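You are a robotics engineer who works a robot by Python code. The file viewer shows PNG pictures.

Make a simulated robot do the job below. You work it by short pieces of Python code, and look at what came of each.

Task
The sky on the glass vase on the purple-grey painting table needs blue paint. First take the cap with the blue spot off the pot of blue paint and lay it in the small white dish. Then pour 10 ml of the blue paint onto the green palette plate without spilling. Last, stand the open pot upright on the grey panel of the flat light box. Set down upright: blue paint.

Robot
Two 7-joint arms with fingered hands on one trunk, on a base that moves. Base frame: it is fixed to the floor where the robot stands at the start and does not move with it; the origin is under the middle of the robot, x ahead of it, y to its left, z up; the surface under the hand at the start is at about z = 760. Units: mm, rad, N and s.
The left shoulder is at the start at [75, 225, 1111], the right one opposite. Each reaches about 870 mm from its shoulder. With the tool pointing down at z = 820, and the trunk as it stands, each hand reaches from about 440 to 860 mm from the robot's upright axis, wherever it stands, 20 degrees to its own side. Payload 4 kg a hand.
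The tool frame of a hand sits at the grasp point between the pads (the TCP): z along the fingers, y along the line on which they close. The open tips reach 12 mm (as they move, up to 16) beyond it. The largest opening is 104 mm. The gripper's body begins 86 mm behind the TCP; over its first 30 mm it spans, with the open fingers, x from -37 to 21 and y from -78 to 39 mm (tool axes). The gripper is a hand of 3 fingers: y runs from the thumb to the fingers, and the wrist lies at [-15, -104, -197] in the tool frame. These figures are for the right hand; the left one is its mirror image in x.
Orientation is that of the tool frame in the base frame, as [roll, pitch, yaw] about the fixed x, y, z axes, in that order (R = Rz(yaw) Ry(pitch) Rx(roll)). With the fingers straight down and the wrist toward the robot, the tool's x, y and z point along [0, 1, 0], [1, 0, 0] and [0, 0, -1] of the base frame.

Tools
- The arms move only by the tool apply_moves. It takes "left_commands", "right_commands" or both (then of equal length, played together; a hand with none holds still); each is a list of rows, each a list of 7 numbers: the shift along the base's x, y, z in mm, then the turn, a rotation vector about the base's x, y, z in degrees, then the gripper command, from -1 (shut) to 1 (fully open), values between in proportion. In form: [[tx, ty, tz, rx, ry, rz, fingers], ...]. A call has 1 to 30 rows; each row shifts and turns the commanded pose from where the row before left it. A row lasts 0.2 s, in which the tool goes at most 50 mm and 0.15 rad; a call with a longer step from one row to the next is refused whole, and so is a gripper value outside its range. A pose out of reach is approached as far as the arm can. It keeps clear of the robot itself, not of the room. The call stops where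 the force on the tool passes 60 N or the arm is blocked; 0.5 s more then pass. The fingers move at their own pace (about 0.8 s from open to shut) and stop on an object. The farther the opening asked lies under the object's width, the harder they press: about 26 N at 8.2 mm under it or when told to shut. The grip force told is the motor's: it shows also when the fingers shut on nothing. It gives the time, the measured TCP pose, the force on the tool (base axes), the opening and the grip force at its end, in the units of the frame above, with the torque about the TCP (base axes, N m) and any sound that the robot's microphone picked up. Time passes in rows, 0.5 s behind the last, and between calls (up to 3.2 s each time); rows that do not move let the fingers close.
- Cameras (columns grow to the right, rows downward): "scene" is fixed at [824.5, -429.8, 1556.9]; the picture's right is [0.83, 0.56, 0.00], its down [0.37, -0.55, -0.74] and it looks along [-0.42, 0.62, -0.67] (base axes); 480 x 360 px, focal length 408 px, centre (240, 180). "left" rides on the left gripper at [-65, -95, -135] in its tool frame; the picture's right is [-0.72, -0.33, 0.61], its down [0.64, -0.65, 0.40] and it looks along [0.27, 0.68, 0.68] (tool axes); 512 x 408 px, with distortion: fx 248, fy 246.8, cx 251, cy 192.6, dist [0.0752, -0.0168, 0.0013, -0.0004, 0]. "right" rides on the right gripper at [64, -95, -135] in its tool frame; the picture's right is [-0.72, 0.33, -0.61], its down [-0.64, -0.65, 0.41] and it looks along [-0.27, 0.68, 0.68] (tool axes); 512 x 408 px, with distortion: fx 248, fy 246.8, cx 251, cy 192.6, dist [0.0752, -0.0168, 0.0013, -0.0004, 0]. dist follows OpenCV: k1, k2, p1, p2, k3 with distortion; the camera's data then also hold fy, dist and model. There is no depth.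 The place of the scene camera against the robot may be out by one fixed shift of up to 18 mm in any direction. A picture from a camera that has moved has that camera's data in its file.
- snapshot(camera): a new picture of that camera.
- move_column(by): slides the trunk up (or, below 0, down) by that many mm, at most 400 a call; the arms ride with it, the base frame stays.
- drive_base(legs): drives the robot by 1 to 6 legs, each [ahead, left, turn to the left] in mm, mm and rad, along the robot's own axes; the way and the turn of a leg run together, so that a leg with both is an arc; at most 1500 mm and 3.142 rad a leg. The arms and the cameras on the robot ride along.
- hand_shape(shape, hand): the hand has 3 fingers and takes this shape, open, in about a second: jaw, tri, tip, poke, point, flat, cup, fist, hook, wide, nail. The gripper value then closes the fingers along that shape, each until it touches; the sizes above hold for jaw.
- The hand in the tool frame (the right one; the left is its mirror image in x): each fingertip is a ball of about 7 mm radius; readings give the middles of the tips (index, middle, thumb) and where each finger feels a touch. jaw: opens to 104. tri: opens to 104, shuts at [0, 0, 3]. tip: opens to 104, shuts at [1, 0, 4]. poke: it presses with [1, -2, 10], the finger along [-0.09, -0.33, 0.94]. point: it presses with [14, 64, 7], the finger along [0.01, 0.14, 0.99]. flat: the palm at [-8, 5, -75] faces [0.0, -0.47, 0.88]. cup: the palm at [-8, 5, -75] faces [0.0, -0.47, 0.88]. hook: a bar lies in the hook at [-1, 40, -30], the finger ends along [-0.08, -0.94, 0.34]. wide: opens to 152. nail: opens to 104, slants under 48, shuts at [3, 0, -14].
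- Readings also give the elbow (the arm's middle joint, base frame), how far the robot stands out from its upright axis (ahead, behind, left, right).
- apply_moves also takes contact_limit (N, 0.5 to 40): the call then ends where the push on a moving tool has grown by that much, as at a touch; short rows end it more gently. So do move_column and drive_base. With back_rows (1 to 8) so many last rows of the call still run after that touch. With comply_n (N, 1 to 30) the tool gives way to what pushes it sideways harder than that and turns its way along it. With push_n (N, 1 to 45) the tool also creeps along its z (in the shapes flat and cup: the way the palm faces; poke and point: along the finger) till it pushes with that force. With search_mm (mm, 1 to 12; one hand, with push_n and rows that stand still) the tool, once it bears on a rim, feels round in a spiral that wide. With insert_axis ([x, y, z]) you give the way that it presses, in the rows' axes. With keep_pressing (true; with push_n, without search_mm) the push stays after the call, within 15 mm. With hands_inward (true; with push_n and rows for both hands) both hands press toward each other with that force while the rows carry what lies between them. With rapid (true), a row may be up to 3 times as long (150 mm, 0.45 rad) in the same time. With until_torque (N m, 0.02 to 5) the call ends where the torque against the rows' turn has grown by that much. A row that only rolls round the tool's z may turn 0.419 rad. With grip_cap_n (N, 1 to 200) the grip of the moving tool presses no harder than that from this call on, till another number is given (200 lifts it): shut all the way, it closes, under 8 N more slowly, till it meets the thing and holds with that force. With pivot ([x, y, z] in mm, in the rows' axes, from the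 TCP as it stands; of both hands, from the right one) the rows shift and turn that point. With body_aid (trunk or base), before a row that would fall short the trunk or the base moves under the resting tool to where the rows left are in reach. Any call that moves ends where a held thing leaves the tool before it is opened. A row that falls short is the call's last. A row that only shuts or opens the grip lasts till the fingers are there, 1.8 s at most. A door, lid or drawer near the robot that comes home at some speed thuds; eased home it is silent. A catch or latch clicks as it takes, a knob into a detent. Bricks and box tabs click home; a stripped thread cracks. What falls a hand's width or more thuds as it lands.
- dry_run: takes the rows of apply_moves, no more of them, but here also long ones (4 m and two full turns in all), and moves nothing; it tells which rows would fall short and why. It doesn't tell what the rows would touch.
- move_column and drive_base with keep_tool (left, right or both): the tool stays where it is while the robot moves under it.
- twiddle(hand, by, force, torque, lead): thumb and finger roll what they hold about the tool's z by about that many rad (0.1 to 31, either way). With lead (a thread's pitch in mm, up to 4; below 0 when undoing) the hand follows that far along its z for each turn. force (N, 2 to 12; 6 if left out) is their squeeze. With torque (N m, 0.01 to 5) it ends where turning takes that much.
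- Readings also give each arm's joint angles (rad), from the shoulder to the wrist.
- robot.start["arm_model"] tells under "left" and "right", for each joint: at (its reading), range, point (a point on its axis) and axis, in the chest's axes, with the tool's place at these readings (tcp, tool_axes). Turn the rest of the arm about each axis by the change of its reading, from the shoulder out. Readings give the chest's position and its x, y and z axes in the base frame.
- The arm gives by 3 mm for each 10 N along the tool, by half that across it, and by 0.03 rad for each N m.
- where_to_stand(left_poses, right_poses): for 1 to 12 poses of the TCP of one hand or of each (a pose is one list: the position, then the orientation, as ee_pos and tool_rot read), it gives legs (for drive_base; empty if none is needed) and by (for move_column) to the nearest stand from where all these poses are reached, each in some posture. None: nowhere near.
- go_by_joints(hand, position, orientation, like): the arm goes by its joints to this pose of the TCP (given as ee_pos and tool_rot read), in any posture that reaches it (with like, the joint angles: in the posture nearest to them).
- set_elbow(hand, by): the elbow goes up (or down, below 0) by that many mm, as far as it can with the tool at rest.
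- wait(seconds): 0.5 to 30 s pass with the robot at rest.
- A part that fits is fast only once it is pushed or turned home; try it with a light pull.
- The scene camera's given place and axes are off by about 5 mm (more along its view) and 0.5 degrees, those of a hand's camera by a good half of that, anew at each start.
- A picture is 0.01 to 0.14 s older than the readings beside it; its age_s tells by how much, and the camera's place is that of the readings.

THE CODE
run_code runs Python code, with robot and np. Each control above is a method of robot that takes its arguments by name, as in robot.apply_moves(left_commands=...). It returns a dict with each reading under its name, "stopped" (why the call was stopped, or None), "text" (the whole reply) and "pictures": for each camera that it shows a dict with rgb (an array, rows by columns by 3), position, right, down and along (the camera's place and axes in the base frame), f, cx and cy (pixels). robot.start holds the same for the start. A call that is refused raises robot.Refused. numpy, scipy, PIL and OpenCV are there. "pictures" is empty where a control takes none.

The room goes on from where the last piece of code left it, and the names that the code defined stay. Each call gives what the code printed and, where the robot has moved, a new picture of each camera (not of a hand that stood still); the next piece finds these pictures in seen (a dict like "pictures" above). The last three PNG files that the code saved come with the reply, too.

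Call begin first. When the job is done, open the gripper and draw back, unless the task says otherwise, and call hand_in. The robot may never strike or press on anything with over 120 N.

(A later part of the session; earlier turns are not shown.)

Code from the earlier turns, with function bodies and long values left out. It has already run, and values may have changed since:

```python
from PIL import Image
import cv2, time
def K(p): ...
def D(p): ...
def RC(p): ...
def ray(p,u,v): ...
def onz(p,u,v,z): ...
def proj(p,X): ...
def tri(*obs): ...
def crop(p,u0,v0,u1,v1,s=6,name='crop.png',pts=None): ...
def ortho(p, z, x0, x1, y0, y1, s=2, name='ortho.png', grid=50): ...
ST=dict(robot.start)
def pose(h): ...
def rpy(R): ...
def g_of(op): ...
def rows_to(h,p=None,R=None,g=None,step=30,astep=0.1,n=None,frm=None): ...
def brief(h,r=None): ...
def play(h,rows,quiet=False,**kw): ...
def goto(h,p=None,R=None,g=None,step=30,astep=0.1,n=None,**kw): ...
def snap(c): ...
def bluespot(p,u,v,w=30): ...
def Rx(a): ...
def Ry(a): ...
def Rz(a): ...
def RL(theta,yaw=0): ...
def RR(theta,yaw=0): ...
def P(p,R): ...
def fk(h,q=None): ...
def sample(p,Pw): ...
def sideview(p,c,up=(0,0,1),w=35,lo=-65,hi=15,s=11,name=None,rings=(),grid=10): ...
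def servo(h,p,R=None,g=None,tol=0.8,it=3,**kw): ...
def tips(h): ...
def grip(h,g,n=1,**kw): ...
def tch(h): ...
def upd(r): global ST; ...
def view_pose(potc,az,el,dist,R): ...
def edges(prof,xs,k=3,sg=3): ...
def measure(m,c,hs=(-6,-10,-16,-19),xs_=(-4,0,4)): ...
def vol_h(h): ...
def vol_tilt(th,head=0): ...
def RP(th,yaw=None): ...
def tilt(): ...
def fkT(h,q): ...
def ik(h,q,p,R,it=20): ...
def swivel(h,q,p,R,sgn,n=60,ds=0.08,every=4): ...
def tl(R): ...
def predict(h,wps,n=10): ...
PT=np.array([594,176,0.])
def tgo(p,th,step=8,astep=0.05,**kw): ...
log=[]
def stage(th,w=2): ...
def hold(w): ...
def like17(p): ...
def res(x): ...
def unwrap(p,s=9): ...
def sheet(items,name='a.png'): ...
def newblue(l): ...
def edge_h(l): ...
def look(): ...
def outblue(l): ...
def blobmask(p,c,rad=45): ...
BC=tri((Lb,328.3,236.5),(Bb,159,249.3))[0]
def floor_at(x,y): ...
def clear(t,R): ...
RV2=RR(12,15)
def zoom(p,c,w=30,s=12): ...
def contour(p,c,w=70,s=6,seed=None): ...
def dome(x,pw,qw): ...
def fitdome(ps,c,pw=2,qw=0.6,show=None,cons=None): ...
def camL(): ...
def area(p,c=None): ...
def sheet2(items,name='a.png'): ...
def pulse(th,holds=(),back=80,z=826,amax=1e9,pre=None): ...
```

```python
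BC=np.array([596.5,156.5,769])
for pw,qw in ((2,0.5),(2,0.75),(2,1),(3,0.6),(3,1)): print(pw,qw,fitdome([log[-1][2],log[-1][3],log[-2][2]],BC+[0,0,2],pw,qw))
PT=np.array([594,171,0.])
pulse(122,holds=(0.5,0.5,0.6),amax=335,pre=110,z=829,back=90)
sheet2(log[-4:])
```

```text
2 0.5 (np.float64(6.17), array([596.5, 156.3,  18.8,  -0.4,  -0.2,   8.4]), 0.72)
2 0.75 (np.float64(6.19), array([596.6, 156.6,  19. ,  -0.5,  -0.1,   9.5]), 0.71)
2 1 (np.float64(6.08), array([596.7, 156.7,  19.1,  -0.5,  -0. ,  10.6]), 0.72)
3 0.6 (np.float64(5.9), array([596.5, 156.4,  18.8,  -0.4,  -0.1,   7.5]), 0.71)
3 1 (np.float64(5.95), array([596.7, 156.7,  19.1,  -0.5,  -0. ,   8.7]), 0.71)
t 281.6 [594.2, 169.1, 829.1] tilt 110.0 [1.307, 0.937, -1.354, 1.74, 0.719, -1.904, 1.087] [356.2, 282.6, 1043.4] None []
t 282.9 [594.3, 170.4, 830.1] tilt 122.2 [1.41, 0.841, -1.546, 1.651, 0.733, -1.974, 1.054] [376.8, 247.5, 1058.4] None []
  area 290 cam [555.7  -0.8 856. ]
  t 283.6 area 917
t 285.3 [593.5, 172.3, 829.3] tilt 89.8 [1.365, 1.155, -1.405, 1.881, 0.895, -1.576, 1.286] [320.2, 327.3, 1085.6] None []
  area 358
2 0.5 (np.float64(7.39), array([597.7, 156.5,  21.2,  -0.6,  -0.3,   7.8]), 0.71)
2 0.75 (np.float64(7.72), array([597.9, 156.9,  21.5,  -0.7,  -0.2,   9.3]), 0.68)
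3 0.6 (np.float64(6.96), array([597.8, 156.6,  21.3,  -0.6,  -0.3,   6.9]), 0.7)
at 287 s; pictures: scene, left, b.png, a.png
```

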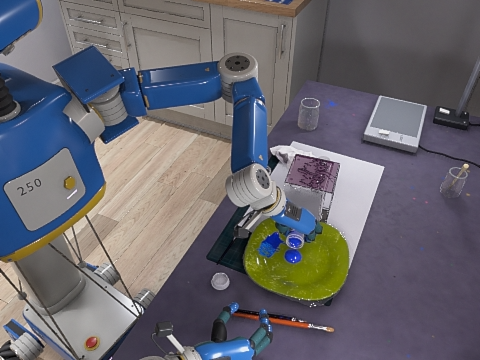

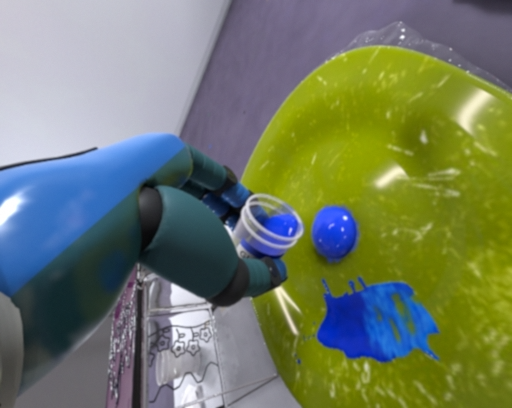

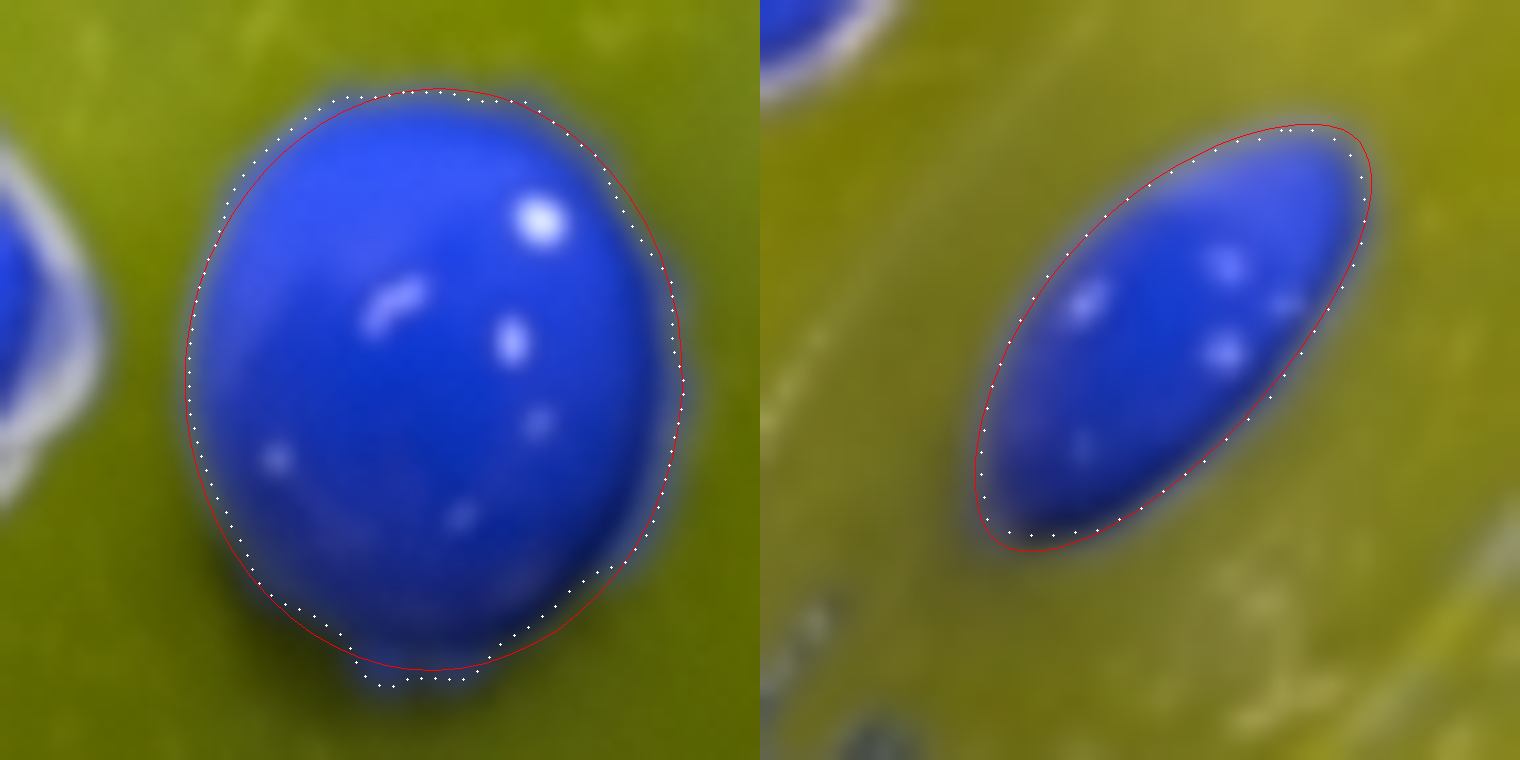

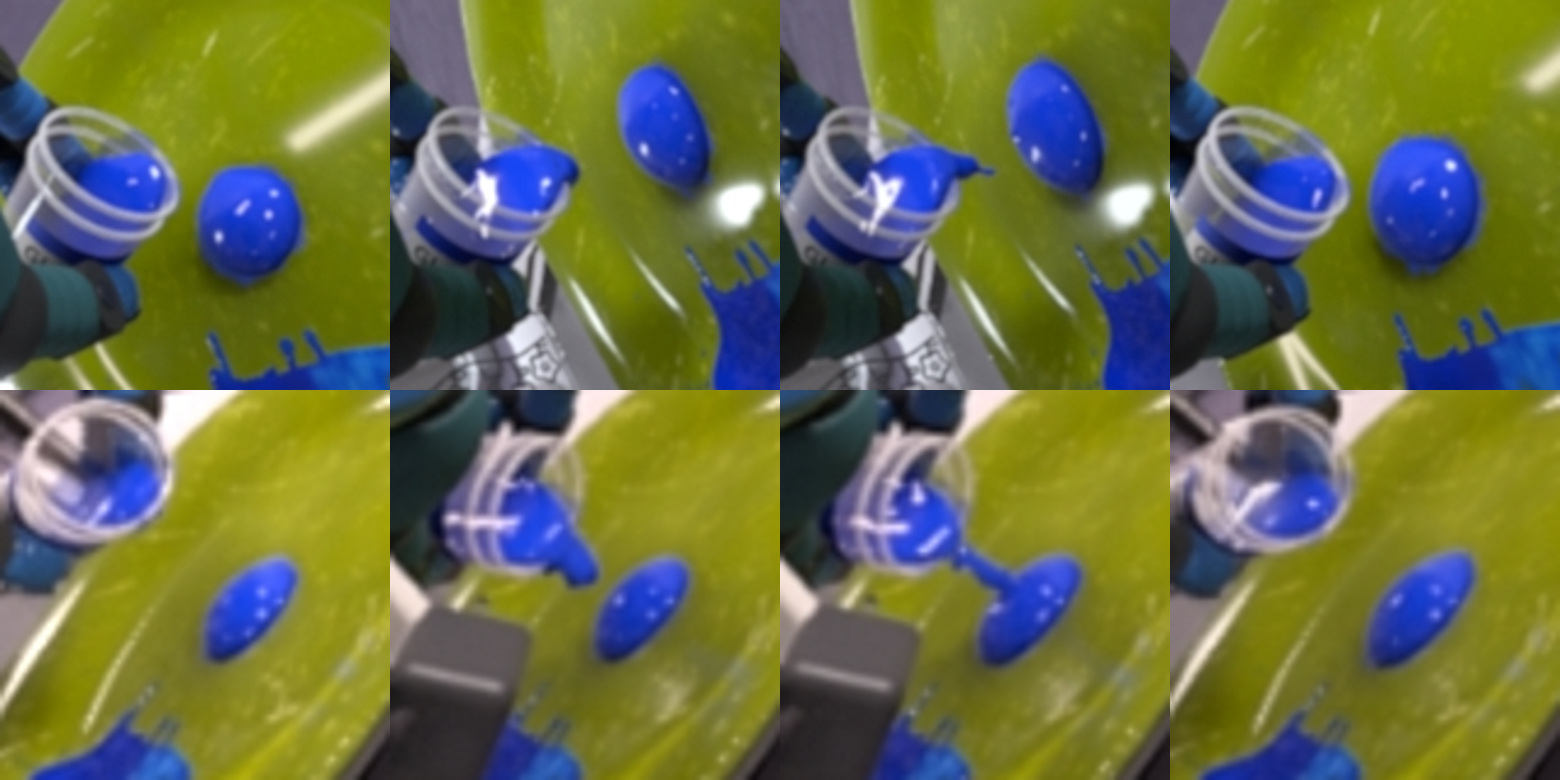

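```python
BC=np.array([597.8,156.8,769])
PV=[log[-1][2],log[-1][3]]
tgo(PT+[0,0,829],82,astep=0.08)
r=upd(robot.move_column(by=150)); brief('left'); brief('right'); print(ST['right_joint angles'],tilt())
upd(robot.wait(seconds=1.5))
pcL=pose('left')[0]
for nm,R,az,el,ds in [('mouth',RR(20,45),-75,5,140),('obl',RR(20,20),-110,3,140),('side',RR(20,-20),-150,0,140)]:
    t2,uv,dt=view_pose(pcL,az,el,ds,R); print(nm,t2,np.array(uv),clear(t2,R)); predict('right',[(t2,R)])
    print(robot.dry_run(right_commands=rows_to('right',t2,R))['text'])
print(camL())
```

```text
t 287.6 [593.7, 172.6, 828.3] tilt 81.6 [1.316, 1.232, -1.351, 1.925, 0.913, -1.457, 1.33] [297.7, 345.0, 1083.3] None []
left t 290.0 pos [595.2, 171.9, 977.3] rot [-3.14, -0.245, 1.913] F [0.4, -0.2, -0.2] T [-0.02, -0.01, 0.0] open 27.3 gf 21.5 stop None
right t 290.0 pos [610.7, -60.2, 985.5] rot [-3.141, -1.364, 1.83] F [-0.6, -1.4, 0.1] T [-0.01, 0.04, 0.01] open 43.6 gf 0.0 stop None
[0.724, 0.602, -0.763, 1.48, -1.133, 0.482, -2.808] 81.7062426084663
mouth [624.7 178.5 883.8] [105.  158.5] 74.08405750346105
[-1.5, 61.22, -27.59, -7.8, -66.34, 60.95, -8.54] elbow [ 174.8  -45.7 1155.9] wrist [ -1.7 -69.2 888.4]
right hand would fall short: row 4, 5, 6, 7, 8, 9 (row 4: joint 7 at its end (1 is at the shoulder); short by 22.0 mm and 0.052 rad; no clear posture reaches the last pose from here; it does with the base 100.0 mm ahead and 0.0 to the left and the trunk moved by -150.0; with body_aid the robot looks for a place from which the rows are in reach)
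right fingertips at the last pose, as now bent (base frame): [[642.0, 203.0, 887.0], [646.0, 199.0, 871.0], [604.0, 160.0, 882.0]]
obl [601.3 171.6 878.9] [140.9 121.5] 69.20928739280112
[0.95, -0.11, -0.79, 0.65, -1.16, 0.47, -3.24] elbow [ 332.8 -245.  1016.6] wrist [568.3 -43.2 932.2]
right hand would fall short: row 8, 9 (row 8: joint 7 at its end (1 is at the shoulder); short by 9.0 mm and 0.0 rad; another posture of the arm reaches the last pose; with body_aid the robot looks for a place from which the rows are in reach)
right fingertips at the last pose, as now bent (base frame): [[627.0, 188.0, 882.0], [629.0, 182.0, 866.0], [575.0, 165.0, 877.0]]
side [599.6 167.9 871.6] [130.6 108.2] 61.88225351878896
[1.33, -0.02, -1.83, 1.11, -0.2, -0.87, -2.85] elbow [ 376.3 -240.1 1096.9] wrist [436.3  24.6 924.8]
every row is in reach
right fingertips at the last pose, as now bent (base frame): [[630.0, 165.0, 875.0], [628.0, 159.0, 859.0], [575.0, 181.0, 870.0]]
[ 538.4   49.6 1093. ]
at 291 s; pictures: scene, right, left
```

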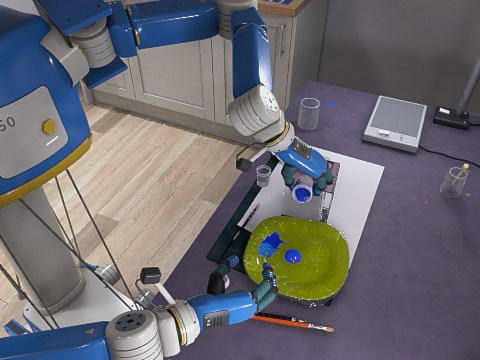

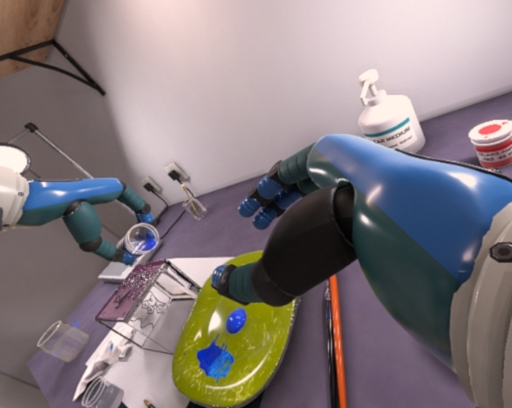

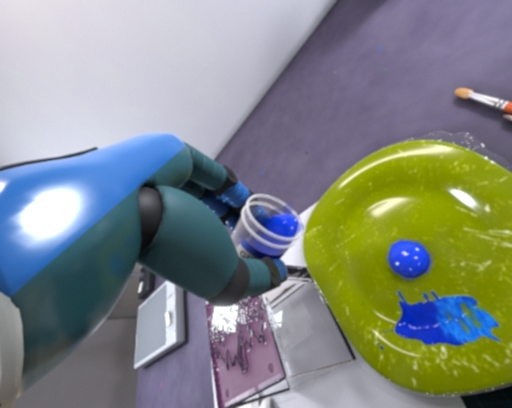

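```python
PV2=[snap('left')]
seq=[([608,-40,880],RV2,False),([612,-25,828],RV2,True),([605,80,848],RR(14,10),True),([560,70,848],RR(14,-25),True)]
predict('right',[(np.array(p,float),R) for p,R,_ in seq]); print([round(clear(np.array(p,float),R)) for p,R,_ in seq])
for p_,R,sn in seq:
    r=goto('right',p_,R,step=12,contact_limit=6); print(ST['right_joint angles'])
    if r['stopped']: break
    if sn: upd(robot.wait(seconds=1)); PV2.append(snap('right'))
Image.fromarray(np.hstack([zoom(p,BC,33,6) for p in PV2])).save('a.png')
```

```text
[0.61, 0.37, -0.68, 1.19, -1.07, 0.58, -3.18] elbow [ 285.1 -417.9  959.2] wrist [ 557.9 -256.5  906.2]
[0.61, 0.22, -0.61, 0.94, -1.02, 0.67, -3.41] elbow [ 284.9 -373.9  949.2] wrist [ 561.9 -241.5  854.2]
[0.68, 0.11, -0.78, 1.0, -1.15, 0.34, -3.21] elbow [ 295.4 -329.6  956. ] wrist [ 536.  -130.3  881. ]
[0.79, 0.25, -1.42, 1.46, -0.68, -0.92, -3.14] elbow [ 315.  -362.4  975.1] wrist [382.9 -62.7 881. ]
[70, 18, 38, 38]
right t 295.8 pos [610.6, -42.5, 896.4] rot [3.141, -1.355, 1.837] F [0.4, 0.2, 0.6] T [-0.04, 0.02, -0.02] open 43.6 gf 0.1 stop None
[0.508, 0.171, -0.319, 1.236, -1.548, 0.831, -3.007]
right t 296.3 pos [611.9, -41.0, 895.6] rot [3.141, -1.354, 1.837] F [0.2, -1.0, 0.5] T [0.03, -0.03, 0.02] open 43.6 gf 0.1 stop None
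[0.501, 0.155, -0.298, 1.236, -1.573, 0.845, -3.007]
right t 300.8 pos [606.4, 26.6, 869.9] rot [-3.126, -1.337, 1.764] F [0.1, -0.3, 0.1] T [0.01, 0.01, -0.01] open 43.6 gf 0.1 stop None
[0.545, 0.115, -0.501, 1.159, -1.529, 0.59, -3.011]
right t 304.2 pos [575.9, 53.6, 855.3] rot [-3.087, -1.332, 1.305] F [0.7, 0.6, 0.0] T [0.0, -0.02, -0.02] open 43.6 gf 0.0 stop None
[0.206, -0.119, -0.487, 1.44, -2.698, 0.323, -2.164]
at 305 s; pictures: scene, right, a.png
```

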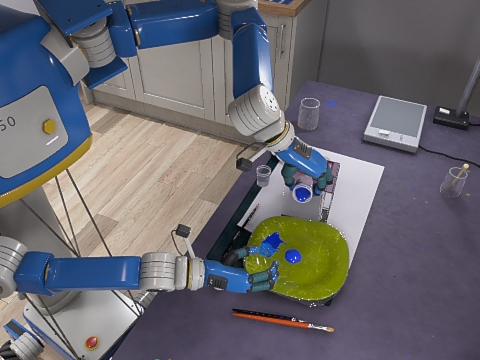

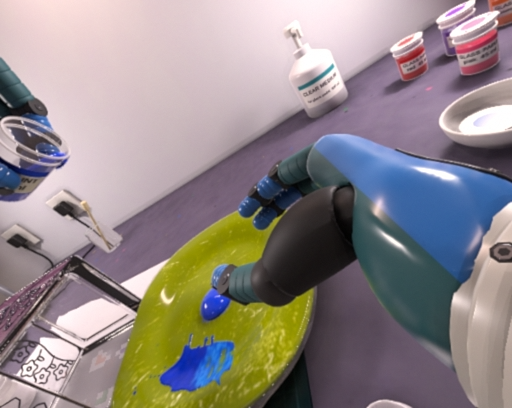

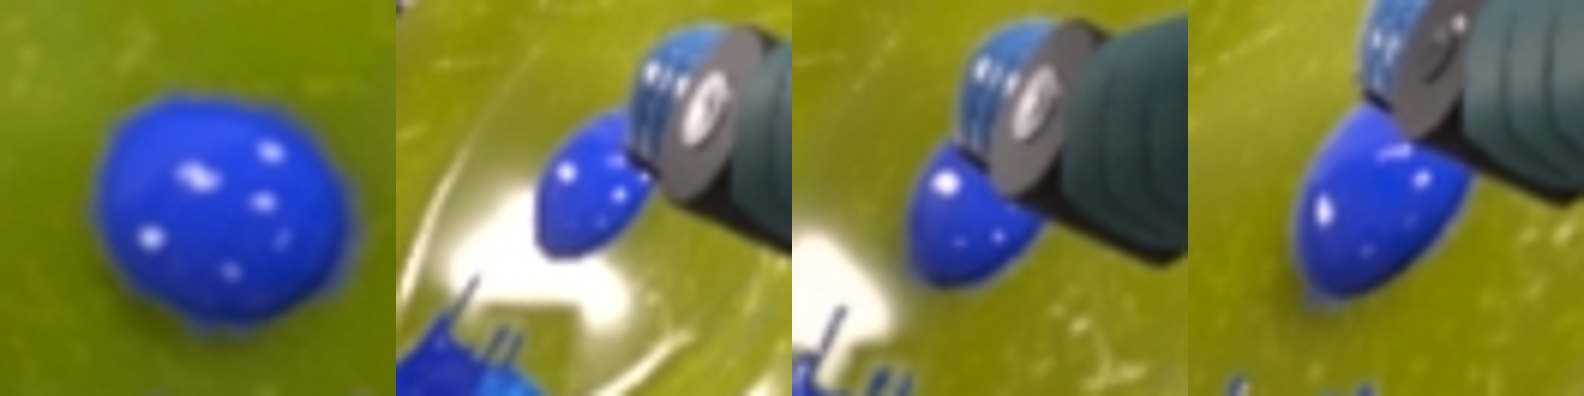

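```python
def safe_goto(h,p,R=None,step=12,astep=0.08,**kw):
    rows=rows_to(h,p,R,step=step,astep=astep); txt=robot.dry_run(**{h+'_commands':[[float(x) for x in r] for r in (rows if len(rows)<=30 else rows_to(h,p,R,n=30))]})['text']
    if 'every row is in reach' not in txt: print('NOT MOVED:',txt.split('\n')[0]); return False
    r=play(h,rows,**kw); print('   q',ST[h+'_joint angles'],'err',np.round(pose(h)[0]-np.array(p),1)); return not r['stopped']
PV2=PV2[:1]
if safe_goto('right',[615,40,860]): upd(robot.wait(seconds=1)); PV2.append(snap('right'))
R=RR(20,-20); t2,uv,dt=view_pose(pcL,-150,0,150,R)
TV=[]
if safe_goto('right',t2,R,contact_limit=6): upd(robot.wait(seconds=1)); TV.append((snap('right'),pose('left')))
Image.fromarray(np.hstack([zoom(p,BC,33,9) for p in PV2])).save('a.png')
if TV: sideview(TV[0][0],pcL,lo=-30,hi=30,w=40,s=14,name='b.png')
```

```text
right t 306.3 pos [615.5, 39.8, 859.6] rot [-3.105, -1.333, 1.325] F [-0.2, -0.4, -0.5] T [0.01, -0.02, -0.04] open 43.6 gf 0.1 stop None
   q [0.354, -0.026, -0.513, 1.344, -2.656, 0.281, -2.04] err [ 0.5 -0.2 -0.4]
NOT MOVED: right hand would fall short: row 3, 4, 5, 6, 7, 8, 9, 10, 11 (row 3: the arm would meet the robot's body; short by 11.0 mm and 0.017 rad; another posture of the arm reaches the last pose; with body_aid the robot looks for a place from which the rows are in reach)
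at 307 s; pictures: scene, right, a.png
```

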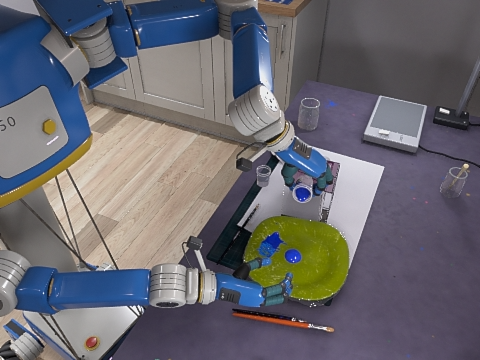

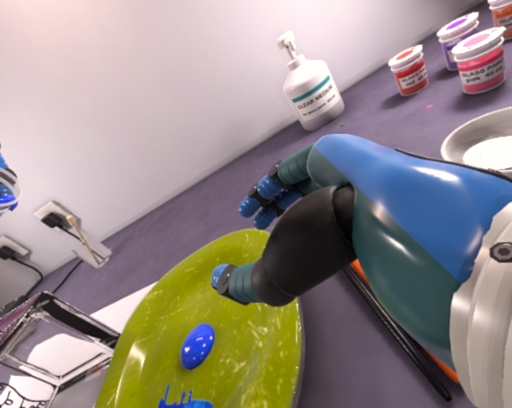

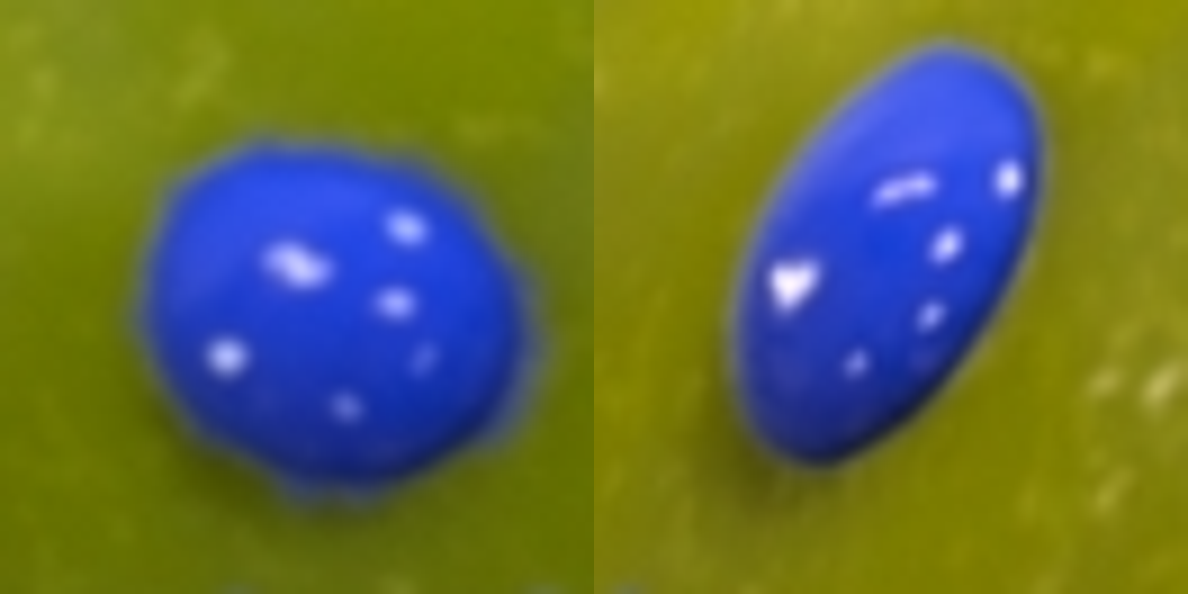

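```python
for nm,ps in [('R+R',[PV2[1],PV[1]]),('Rs+Ltop',[PV2[1],PV2[0]]),('all',[PV2[1],PV[1],PV[0],PV2[0]])]:
    for pw,qw in ((2,0.5),(2,0.75),(3,0.6)): print(nm,pw,qw,fitdome(ps,BC+[0,0,2],pw,qw,show='a.png' if (nm=='R+R' and qw==.5) else None))
swivel('right',ST['right_joint angles'],*pose('right'),1,n=40);
```

```text
R+R 2 0.5 (np.float64(8.93), array([604.6, 161.2,  20.2,  -0.1,  -0.3,  10.5]), 0.28)
R+R 2 0.75 (np.float64(8.41), array([605. , 162.1,  20.9,  -0.4,   0.1,  10.8]), 0.31)
R+R 3 0.6 (np.float64(8.53), array([604.7, 161.4,  20.3,  -0.1,  -0.2,   9.3]), 0.29)
Rs+Ltop 2 0.5 (np.float64(-0.73), array([605.4, 162.9,  21.8,  -0.9,   0.9,  -0.7]), 0.75)
Rs+Ltop 2 0.75 (np.float64(-2.03), array([605.4, 162.9,  21.8,  -0.9,   0.9,  -2.4]), 0.75)
Rs+Ltop 3 0.6 (np.float64(0.06), array([605.4, 162.9,  21.8,  -0.9,   0.9,   0.1]), 0.75)
all 2 0.5 (np.float64(5.72), array([605.3, 161.8,  22.1,  -0.8,   0.5,   5.6]), 0.98)
all 2 0.75 (np.float64(7.63), array([605.4, 161.9,  22.2,  -0.9,   0.5,   8.6]), 0.97)
all 3 0.6 (np.float64(6.12), array([605.3, 161.8,  22.1,  -0.9,   0.5,   5.6]), 0.98)
[0.36, -0.02, -0.52, 1.33, -2.65, 0.27, -2.04] [ 207.8 -310.3  903.3]
[0.4, 0.04, -0.6, 1.33, -2.81, 0.24, -1.79] [ 219.3 -325.8  907.4]
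[0.43, 0.09, -0.67, 1.33, -2.98, 0.23, -1.53] [ 229.8 -338.3  912.3]
[0.47, 0.13, -0.73, 1.33, -3.15, 0.22, -1.28] [ 240.  -349.1  918.1]
[0.51, 0.17, -0.8, 1.33, -3.33, 0.23, -1.03] [ 250.6 -359.   924.9]
[0.55, 0.21, -0.87, 1.34, -3.5, 0.25, -0.77] [ 262.4 -368.6  933.4]
[0.6, 0.26, -0.96, 1.34, -3.66, 0.28, -0.52] [ 276.4 -378.1  944.7]
[0.67, 0.3, -1.07, 1.34, -3.79, 0.33, -0.27] [ 293.8 -387.3  960.5]
[0.77, 0.35, -1.21, 1.34, -3.88, 0.4, -0.03] [ 314.9 -394.3  982.5]
[0.89, 0.39, -1.38, 1.35, -3.92, 0.49, 0.19] [ 338.3 -396.2 1010.7]
at 307 s; pictures: a.png
```

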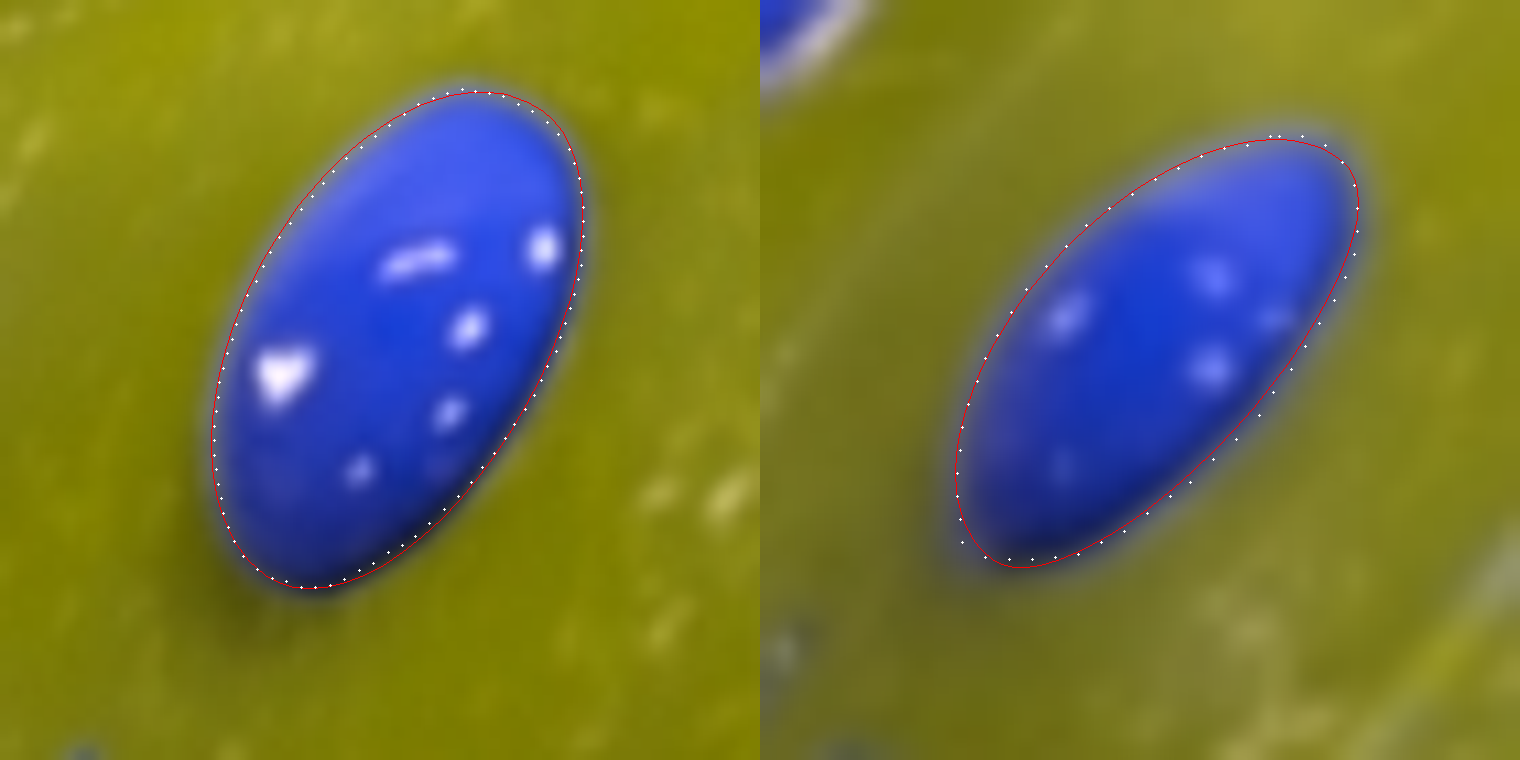

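```python
camR=np.array(PV2[1]['position']); print(camR)
PQ=np.array([600,70,camR[2]+12])
print(proj(PV2[1],PQ), np.linalg.norm(PQ-camR), np.degrees(np.arctan2(*(camR-PQ)[[1,0]])))
predict('left',[(PQ,RP(82,20)),(PQ,RP(82,-10)),(PQ,RP(82,-40))])
TV=[]
if safe_goto('left',PQ,RP(82,20),step=10): upd(robot.wait(seconds=1.5)); TV.append((snap('right'),pose('left')))
sideview(TV[0][0],pose('left')[0],lo=-30,hi=30,w=40,s=14,name='b.png');
```

```text
[500.9 -52.8 957.3]
[[ 65.  149.7]] 158.25501571830196 -128.9036427399856
[1.37, 0.95, -1.37, 1.83, 0.9, -1.6, 1.46] elbow [ 359.7  280.5 1214.4] wrist [ 514.     2.9 1164.6]
[1.33, 1.12, -1.37, 1.96, 0.87, -1.22, 1.04] elbow [ 325.6  323.3 1224.6] wrist [ 492.    54.9 1164.6]
[1.32, 1.25, -1.4, 1.94, 1.1, -0.81, 0.42] elbow [ 296.2  350.1 1235.5] wrist [ 499.   110.9 1164.6]
left t 309.9 pos [598.3, 69.6, 968.5] rot [-3.138, -0.252, 1.914] F [-0.1, 0.6, 0.0] T [-0.01, -0.03, -0.04] open 27.3 gf 21.8 stop None
   q [1.368, 0.955, -1.36, 1.85, 0.899, -1.618, 1.463] err [-1.7 -0.4 -0.8]
at 311 s; pictures: scene, left, b.png
```

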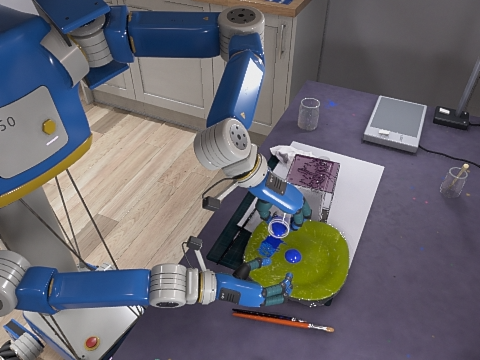

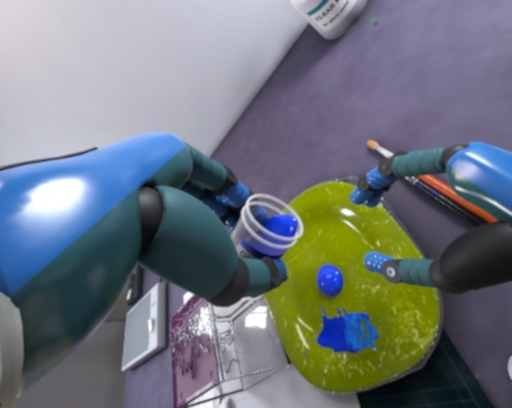

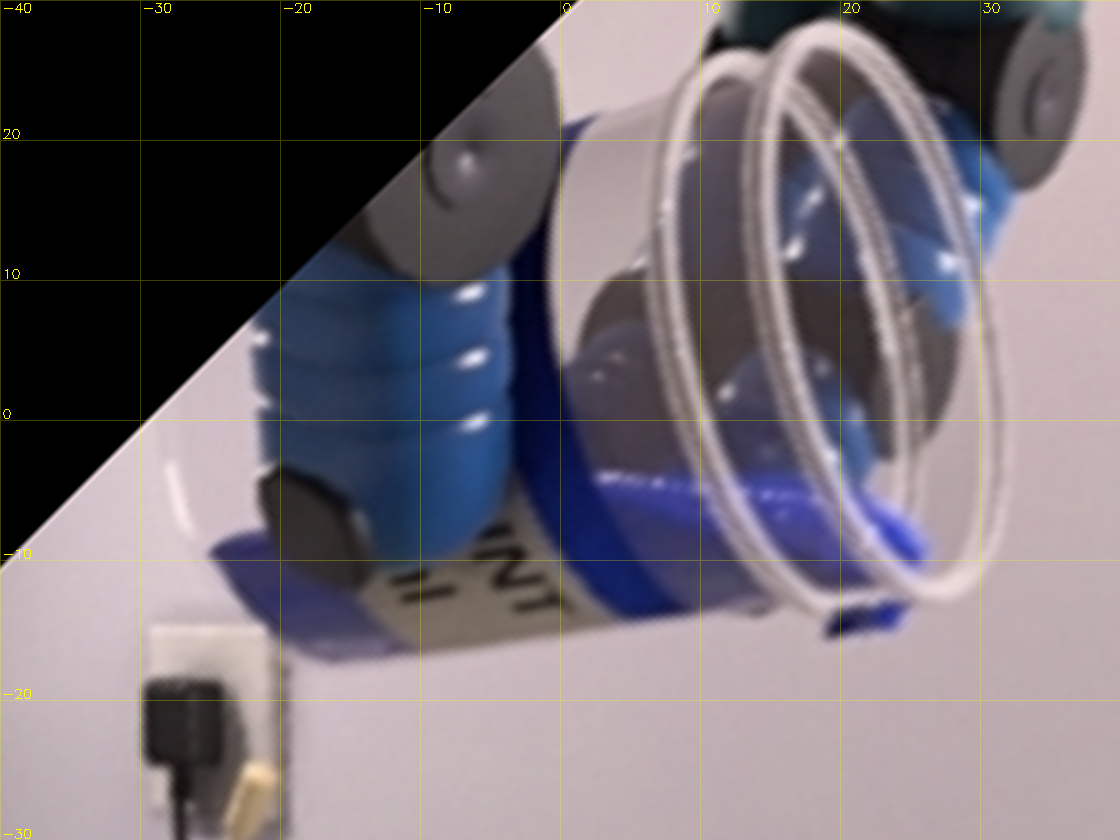

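```python
PQ=np.array([612,58,camR[2]+7]); print(proj(PV2[1],PQ),np.degrees(np.arctan2(*(camR-PQ)[[1,0]])))
for yw in (42,10,-20,-45):
    if safe_goto('left',PQ,RP(89,yw),step=10,astep=0.07): upd(robot.wait(seconds=1.2)); TV.append((snap('right'),pose('left')))
    else: continue
ims=[sideview(p,q[0],lo=-25,hi=28,w=36,s=11,grid=5) for p,q in TV[1:]]
while len(ims)<4: ims.append(ims[0]*0)
Image.fromarray(np.vstack([np.hstack(ims[:2]),np.hstack(ims[2:])])).save('a.png')
```

```text
[[103.1 136.8]] -135.07746157449947
left t 313.0 pos [613.3, 58.7, 964.3] rot [-3.129, -0.375, 2.292] F [-0.6, -0.1, -0.1] T [-0.02, -0.04, -0.01] open 27.3 gf 22.3 stop None
   q [1.436, 0.712, -1.401, 1.504, 1.012, -1.869, 1.627] err [1.3 0.7 0. ]
left t 316.3 pos [610.8, 57.9, 963.0] rot [-3.135, -0.374, 1.74] F [0.1, 0.7, 0.1] T [-0.02, 0.01, -0.01] open 27.2 gf 22.3 stop None
   q [1.445, 0.895, -1.47, 1.794, 0.883, -1.559, 1.318] err [-1.2 -0.1 -1.3]
left t 319.6 pos [613.2, 57.6, 963.4] rot [-3.139, -0.374, 1.213] F [-0.2, -0.2, -0.8] T [-0.04, -0.01, 0.02] open 27.2 gf 21.3 stop None
   q [1.4, 1.08, -1.466, 1.941, 0.817, -1.168, 0.913] err [ 1.2 -0.4 -0.9]
left t 323.1 pos [612.5, 56.4, 962.5] rot [-3.138, -0.371, 0.788] F [-0.4, 0.3, -0.6] T [0.0, -0.01, 0.0] open 27.2 gf 22.2 stop None
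   q [1.389, 1.197, -1.501, 1.948, 0.953, -0.794, 0.459] err [ 0.5 -1.6 -1.8]
at 324 s; pictures: scene, left, a.png
```

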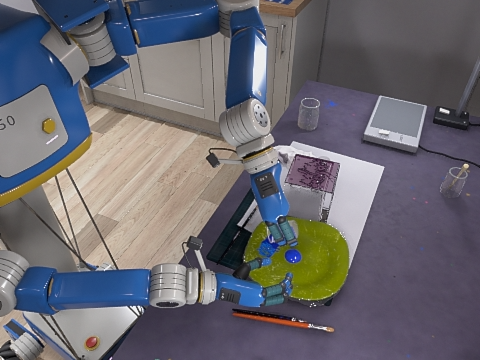

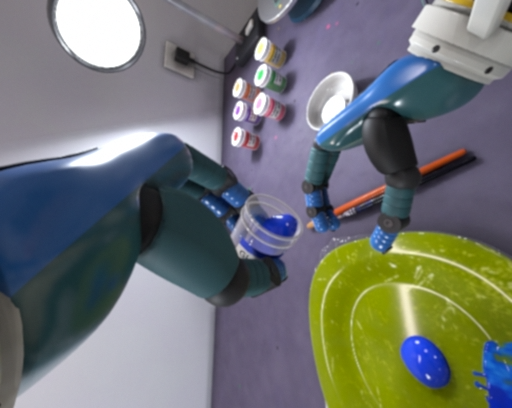

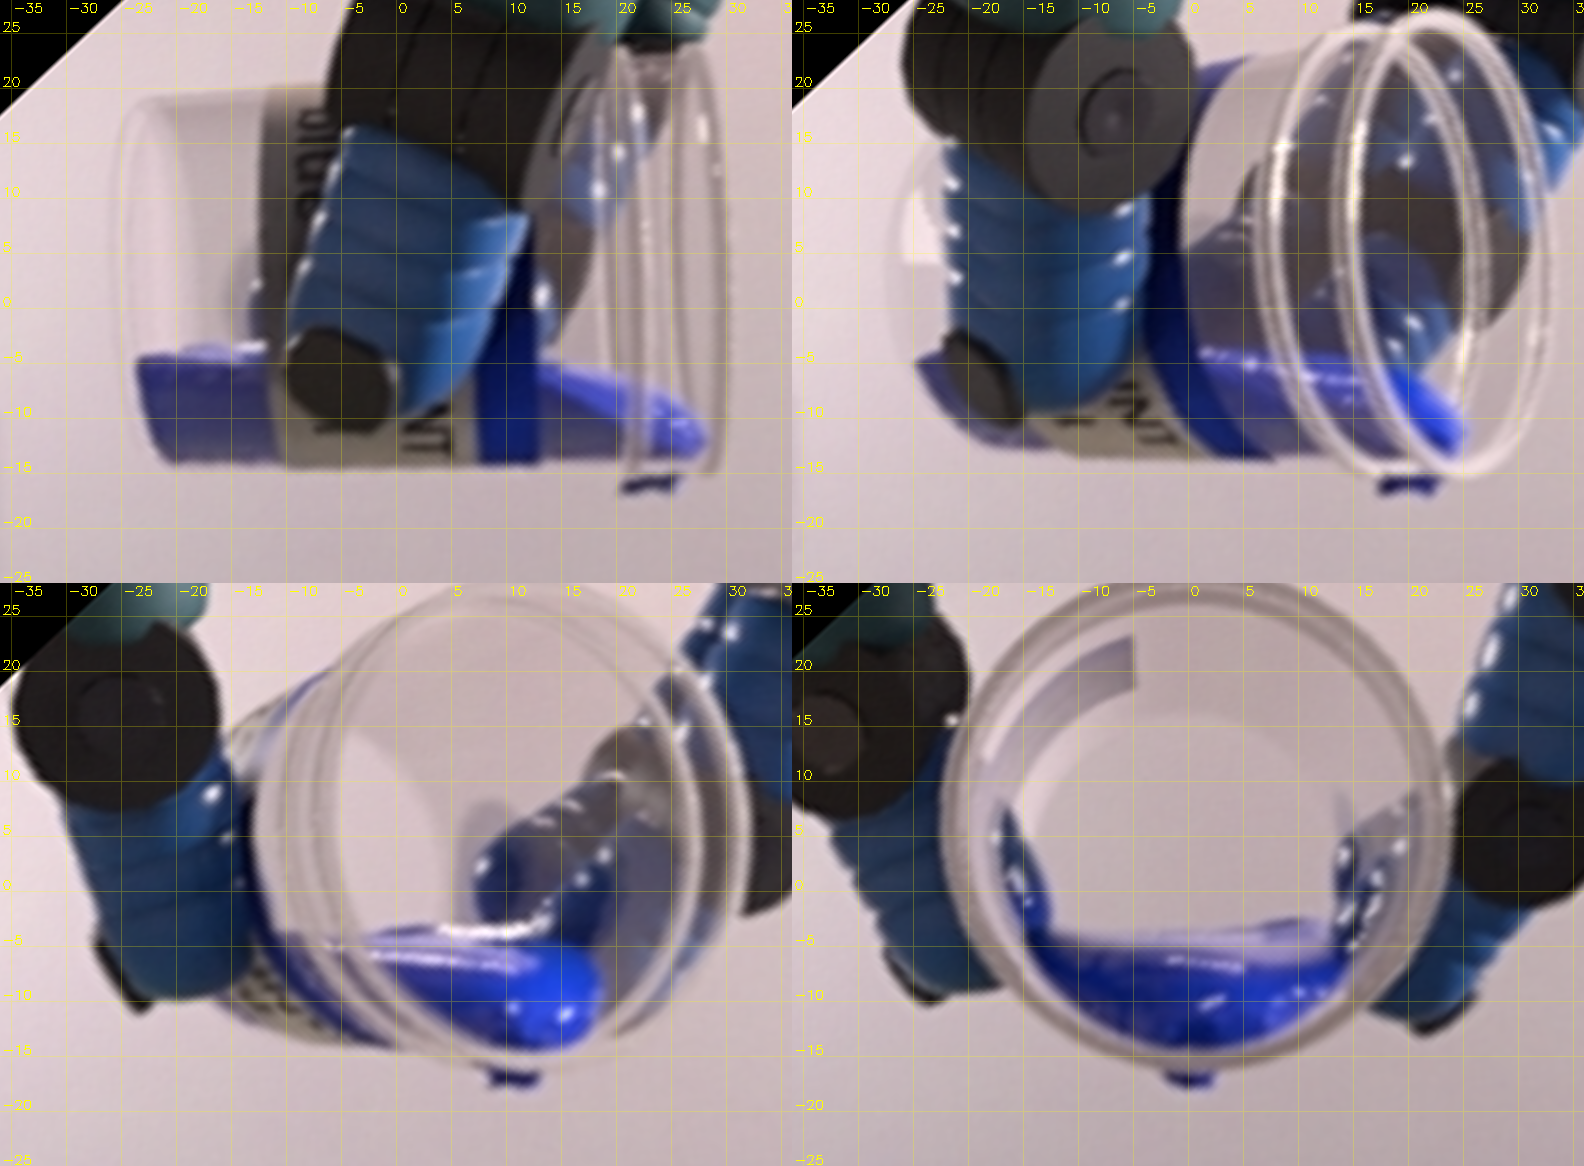

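```python
ok=safe_goto('left',[594,171,977],RP(85,20),step=10,astep=0.07)
ok=ok and safe_goto('right',[612,-30,900],RR(14,-5),step=12)
ok=ok and safe_goto('right',[614,-70,987],RV2,step=12)
print(ok)
if ok:
    r=upd(robot.move_column(by=-148)); brief('left'); brief('right'); print(ST['right_joint angles'],ST['left_joint angles'],tilt())
    upd(robot.wait(seconds=1)); look(); print(area(log[-1][3]))
    predict('left',[(PT+[0,0,830],RP(110)),(PT+[0,0,830],RP(126)),(PT+[0,0,832],RP(135))])
```

```text
left t 328.2 pos [593.2, 171.2, 978.2] rot [-3.137, -0.309, 1.906] F [-0.8, 0.0, -0.6] T [-0.04, 0.01, -0.02] open 27.2 gf 21.9 stop None
   q [1.396, 1.203, -1.449, 1.913, 0.927, -1.484, 1.335] err [-0.8  0.2  1.2]
right t 330.1 pos [613.4, -32.1, 900.9] rot [-3.123, -1.325, 1.455] F [0.5, 0.4, 1.0] T [0.01, 0.01, 0.0] open 43.6 gf 0.1 stop None
   q [0.445, 0.337, -0.648, 1.545, -2.334, 0.316, -1.993] err [ 1.4 -2.1  0.9]
right t 332.1 pos [612.4, -66.2, 987.1] rot [3.108, -1.359, 1.873] F [-0.2, -0.1, 0.3] T [0.01, 0.05, 0.0] open 43.6 gf 0.1 stop None
   q [0.67, 0.538, -0.642, 1.464, -1.26, 0.585, -2.777] err [-1.6  3.8  0.1]
True
left t 334.4 pos [591.4, 169.3, 830.9] rot [-3.139, -0.31, 1.906] F [-0.3, 0.0, -0.2] T [0.01, 0.01, 0.02] open 27.2 gf 21.9 stop None
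right t 334.4 pos [613.4, -64.9, 839.1] rot [3.108, -1.359, 1.873] F [-0.6, 1.1, -0.4] T [-0.01, 0.01, 0.01] open 43.6 gf 0.0 stop None
[0.668, 0.531, -0.639, 1.457, -1.26, 0.59, -2.782] [1.393, 1.203, -1.452, 1.913, 0.923, -1.48, 1.339] 85.43073171810802
338
[1.48, 0.95, -1.61, 1.73, 0.86, -1.78, 1.2] elbow [ 363.9  270.1 1092.4] wrist [538.   21.5 986.7]
[1.51, 0.79, -1.72, 1.6, 0.82, -1.92, 1.1] elbow [ 387.3  226.3 1082.8] wrist [551.2 -14.7 947.1]
[1.52, 0.71, -1.79, 1.52, 0.8, -1.99, 1.03] elbow [ 396.6  202.7 1076. ] wrist [556.8 -30.  922.7]
at 335 s; pictures: scene, right, left
```

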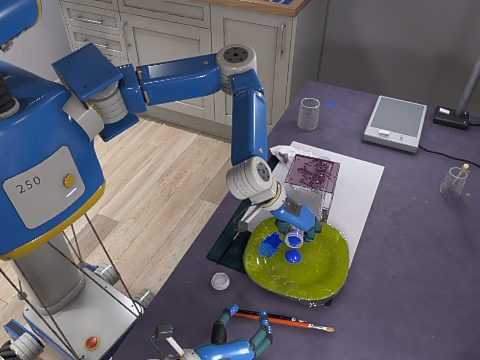

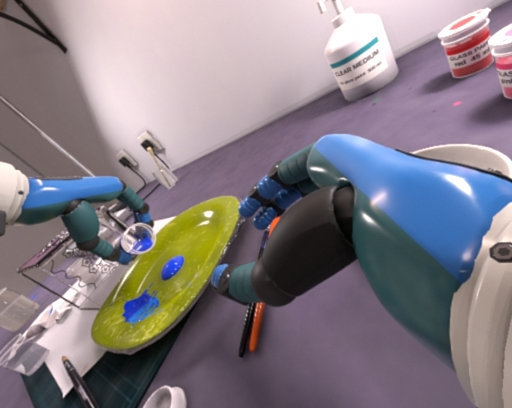

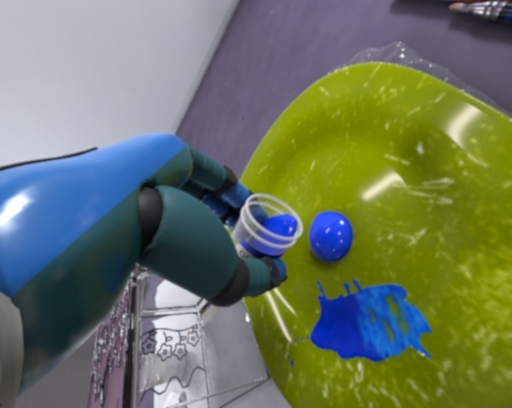

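```python
for pw,qw in ((2,0.5),(2,0.75),(3,0.6)): print('base',pw,qw,fitdome(list(log[-1][2:4]),BC+[0,0,2],pw,qw))
PT=np.array([595,168,0.])
pulse(126,holds=(0.5,0.5),amax=360,pre=114,z=831,back=88)
sheet2(log[-4:])
```

```text
base 2 0.5 (np.float64(7.72), array([596.6, 155.8,  20.2,  -0.4,  -0.3,   9. ]), 0.41)
base 2 0.75 (np.float64(7.64), array([596.9, 156.2,  20.5,  -0.5,  -0.1,  10.1]), 0.4)
base 3 0.6 (np.float64(7.5), array([596.7, 155.9,  20.3,  -0.5,  -0.2,   8.2]), 0.41)
t 337.5 [595.3, 169.0, 829.2] tilt 113.7 [1.48, 0.902, -1.611, 1.696, 0.852, -1.833, 1.171] [372.2, 261.3, 1087.4] None []
t 339.0 [595.0, 168.2, 831.3] tilt 126.1 [1.534, 0.777, -1.752, 1.6, 0.85, -1.918, 1.122] [388.4, 221.6, 1090.7] None []
  area 336 cam [556.8  -4.4 846.7]
  t 339.7 area 374
t 342.2 [595.8, 166.1, 829.9] tilt 88.1 [1.478, 1.162, -1.557, 1.881, 0.953, -1.482, 1.354] [321.0, 319.9, 1112.8] None []
  area 388
2 0.5 (np.float64(8.51), array([596.6, 154.6,  22.4,  -1. ,  -0.4,   8.1]), 0.7)
2 0.75 (np.float64(9.1), array([596.7, 155. ,  22.7,  -1.1,  -0.3,   9.8]), 0.67)
3 0.6 (np.float64(8.12), array([596.7, 154.7,  22.5,  -1.1,  -0.3,   7.2]), 0.69)
at 344 s; pictures: scene, left, b.png, a.png
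```

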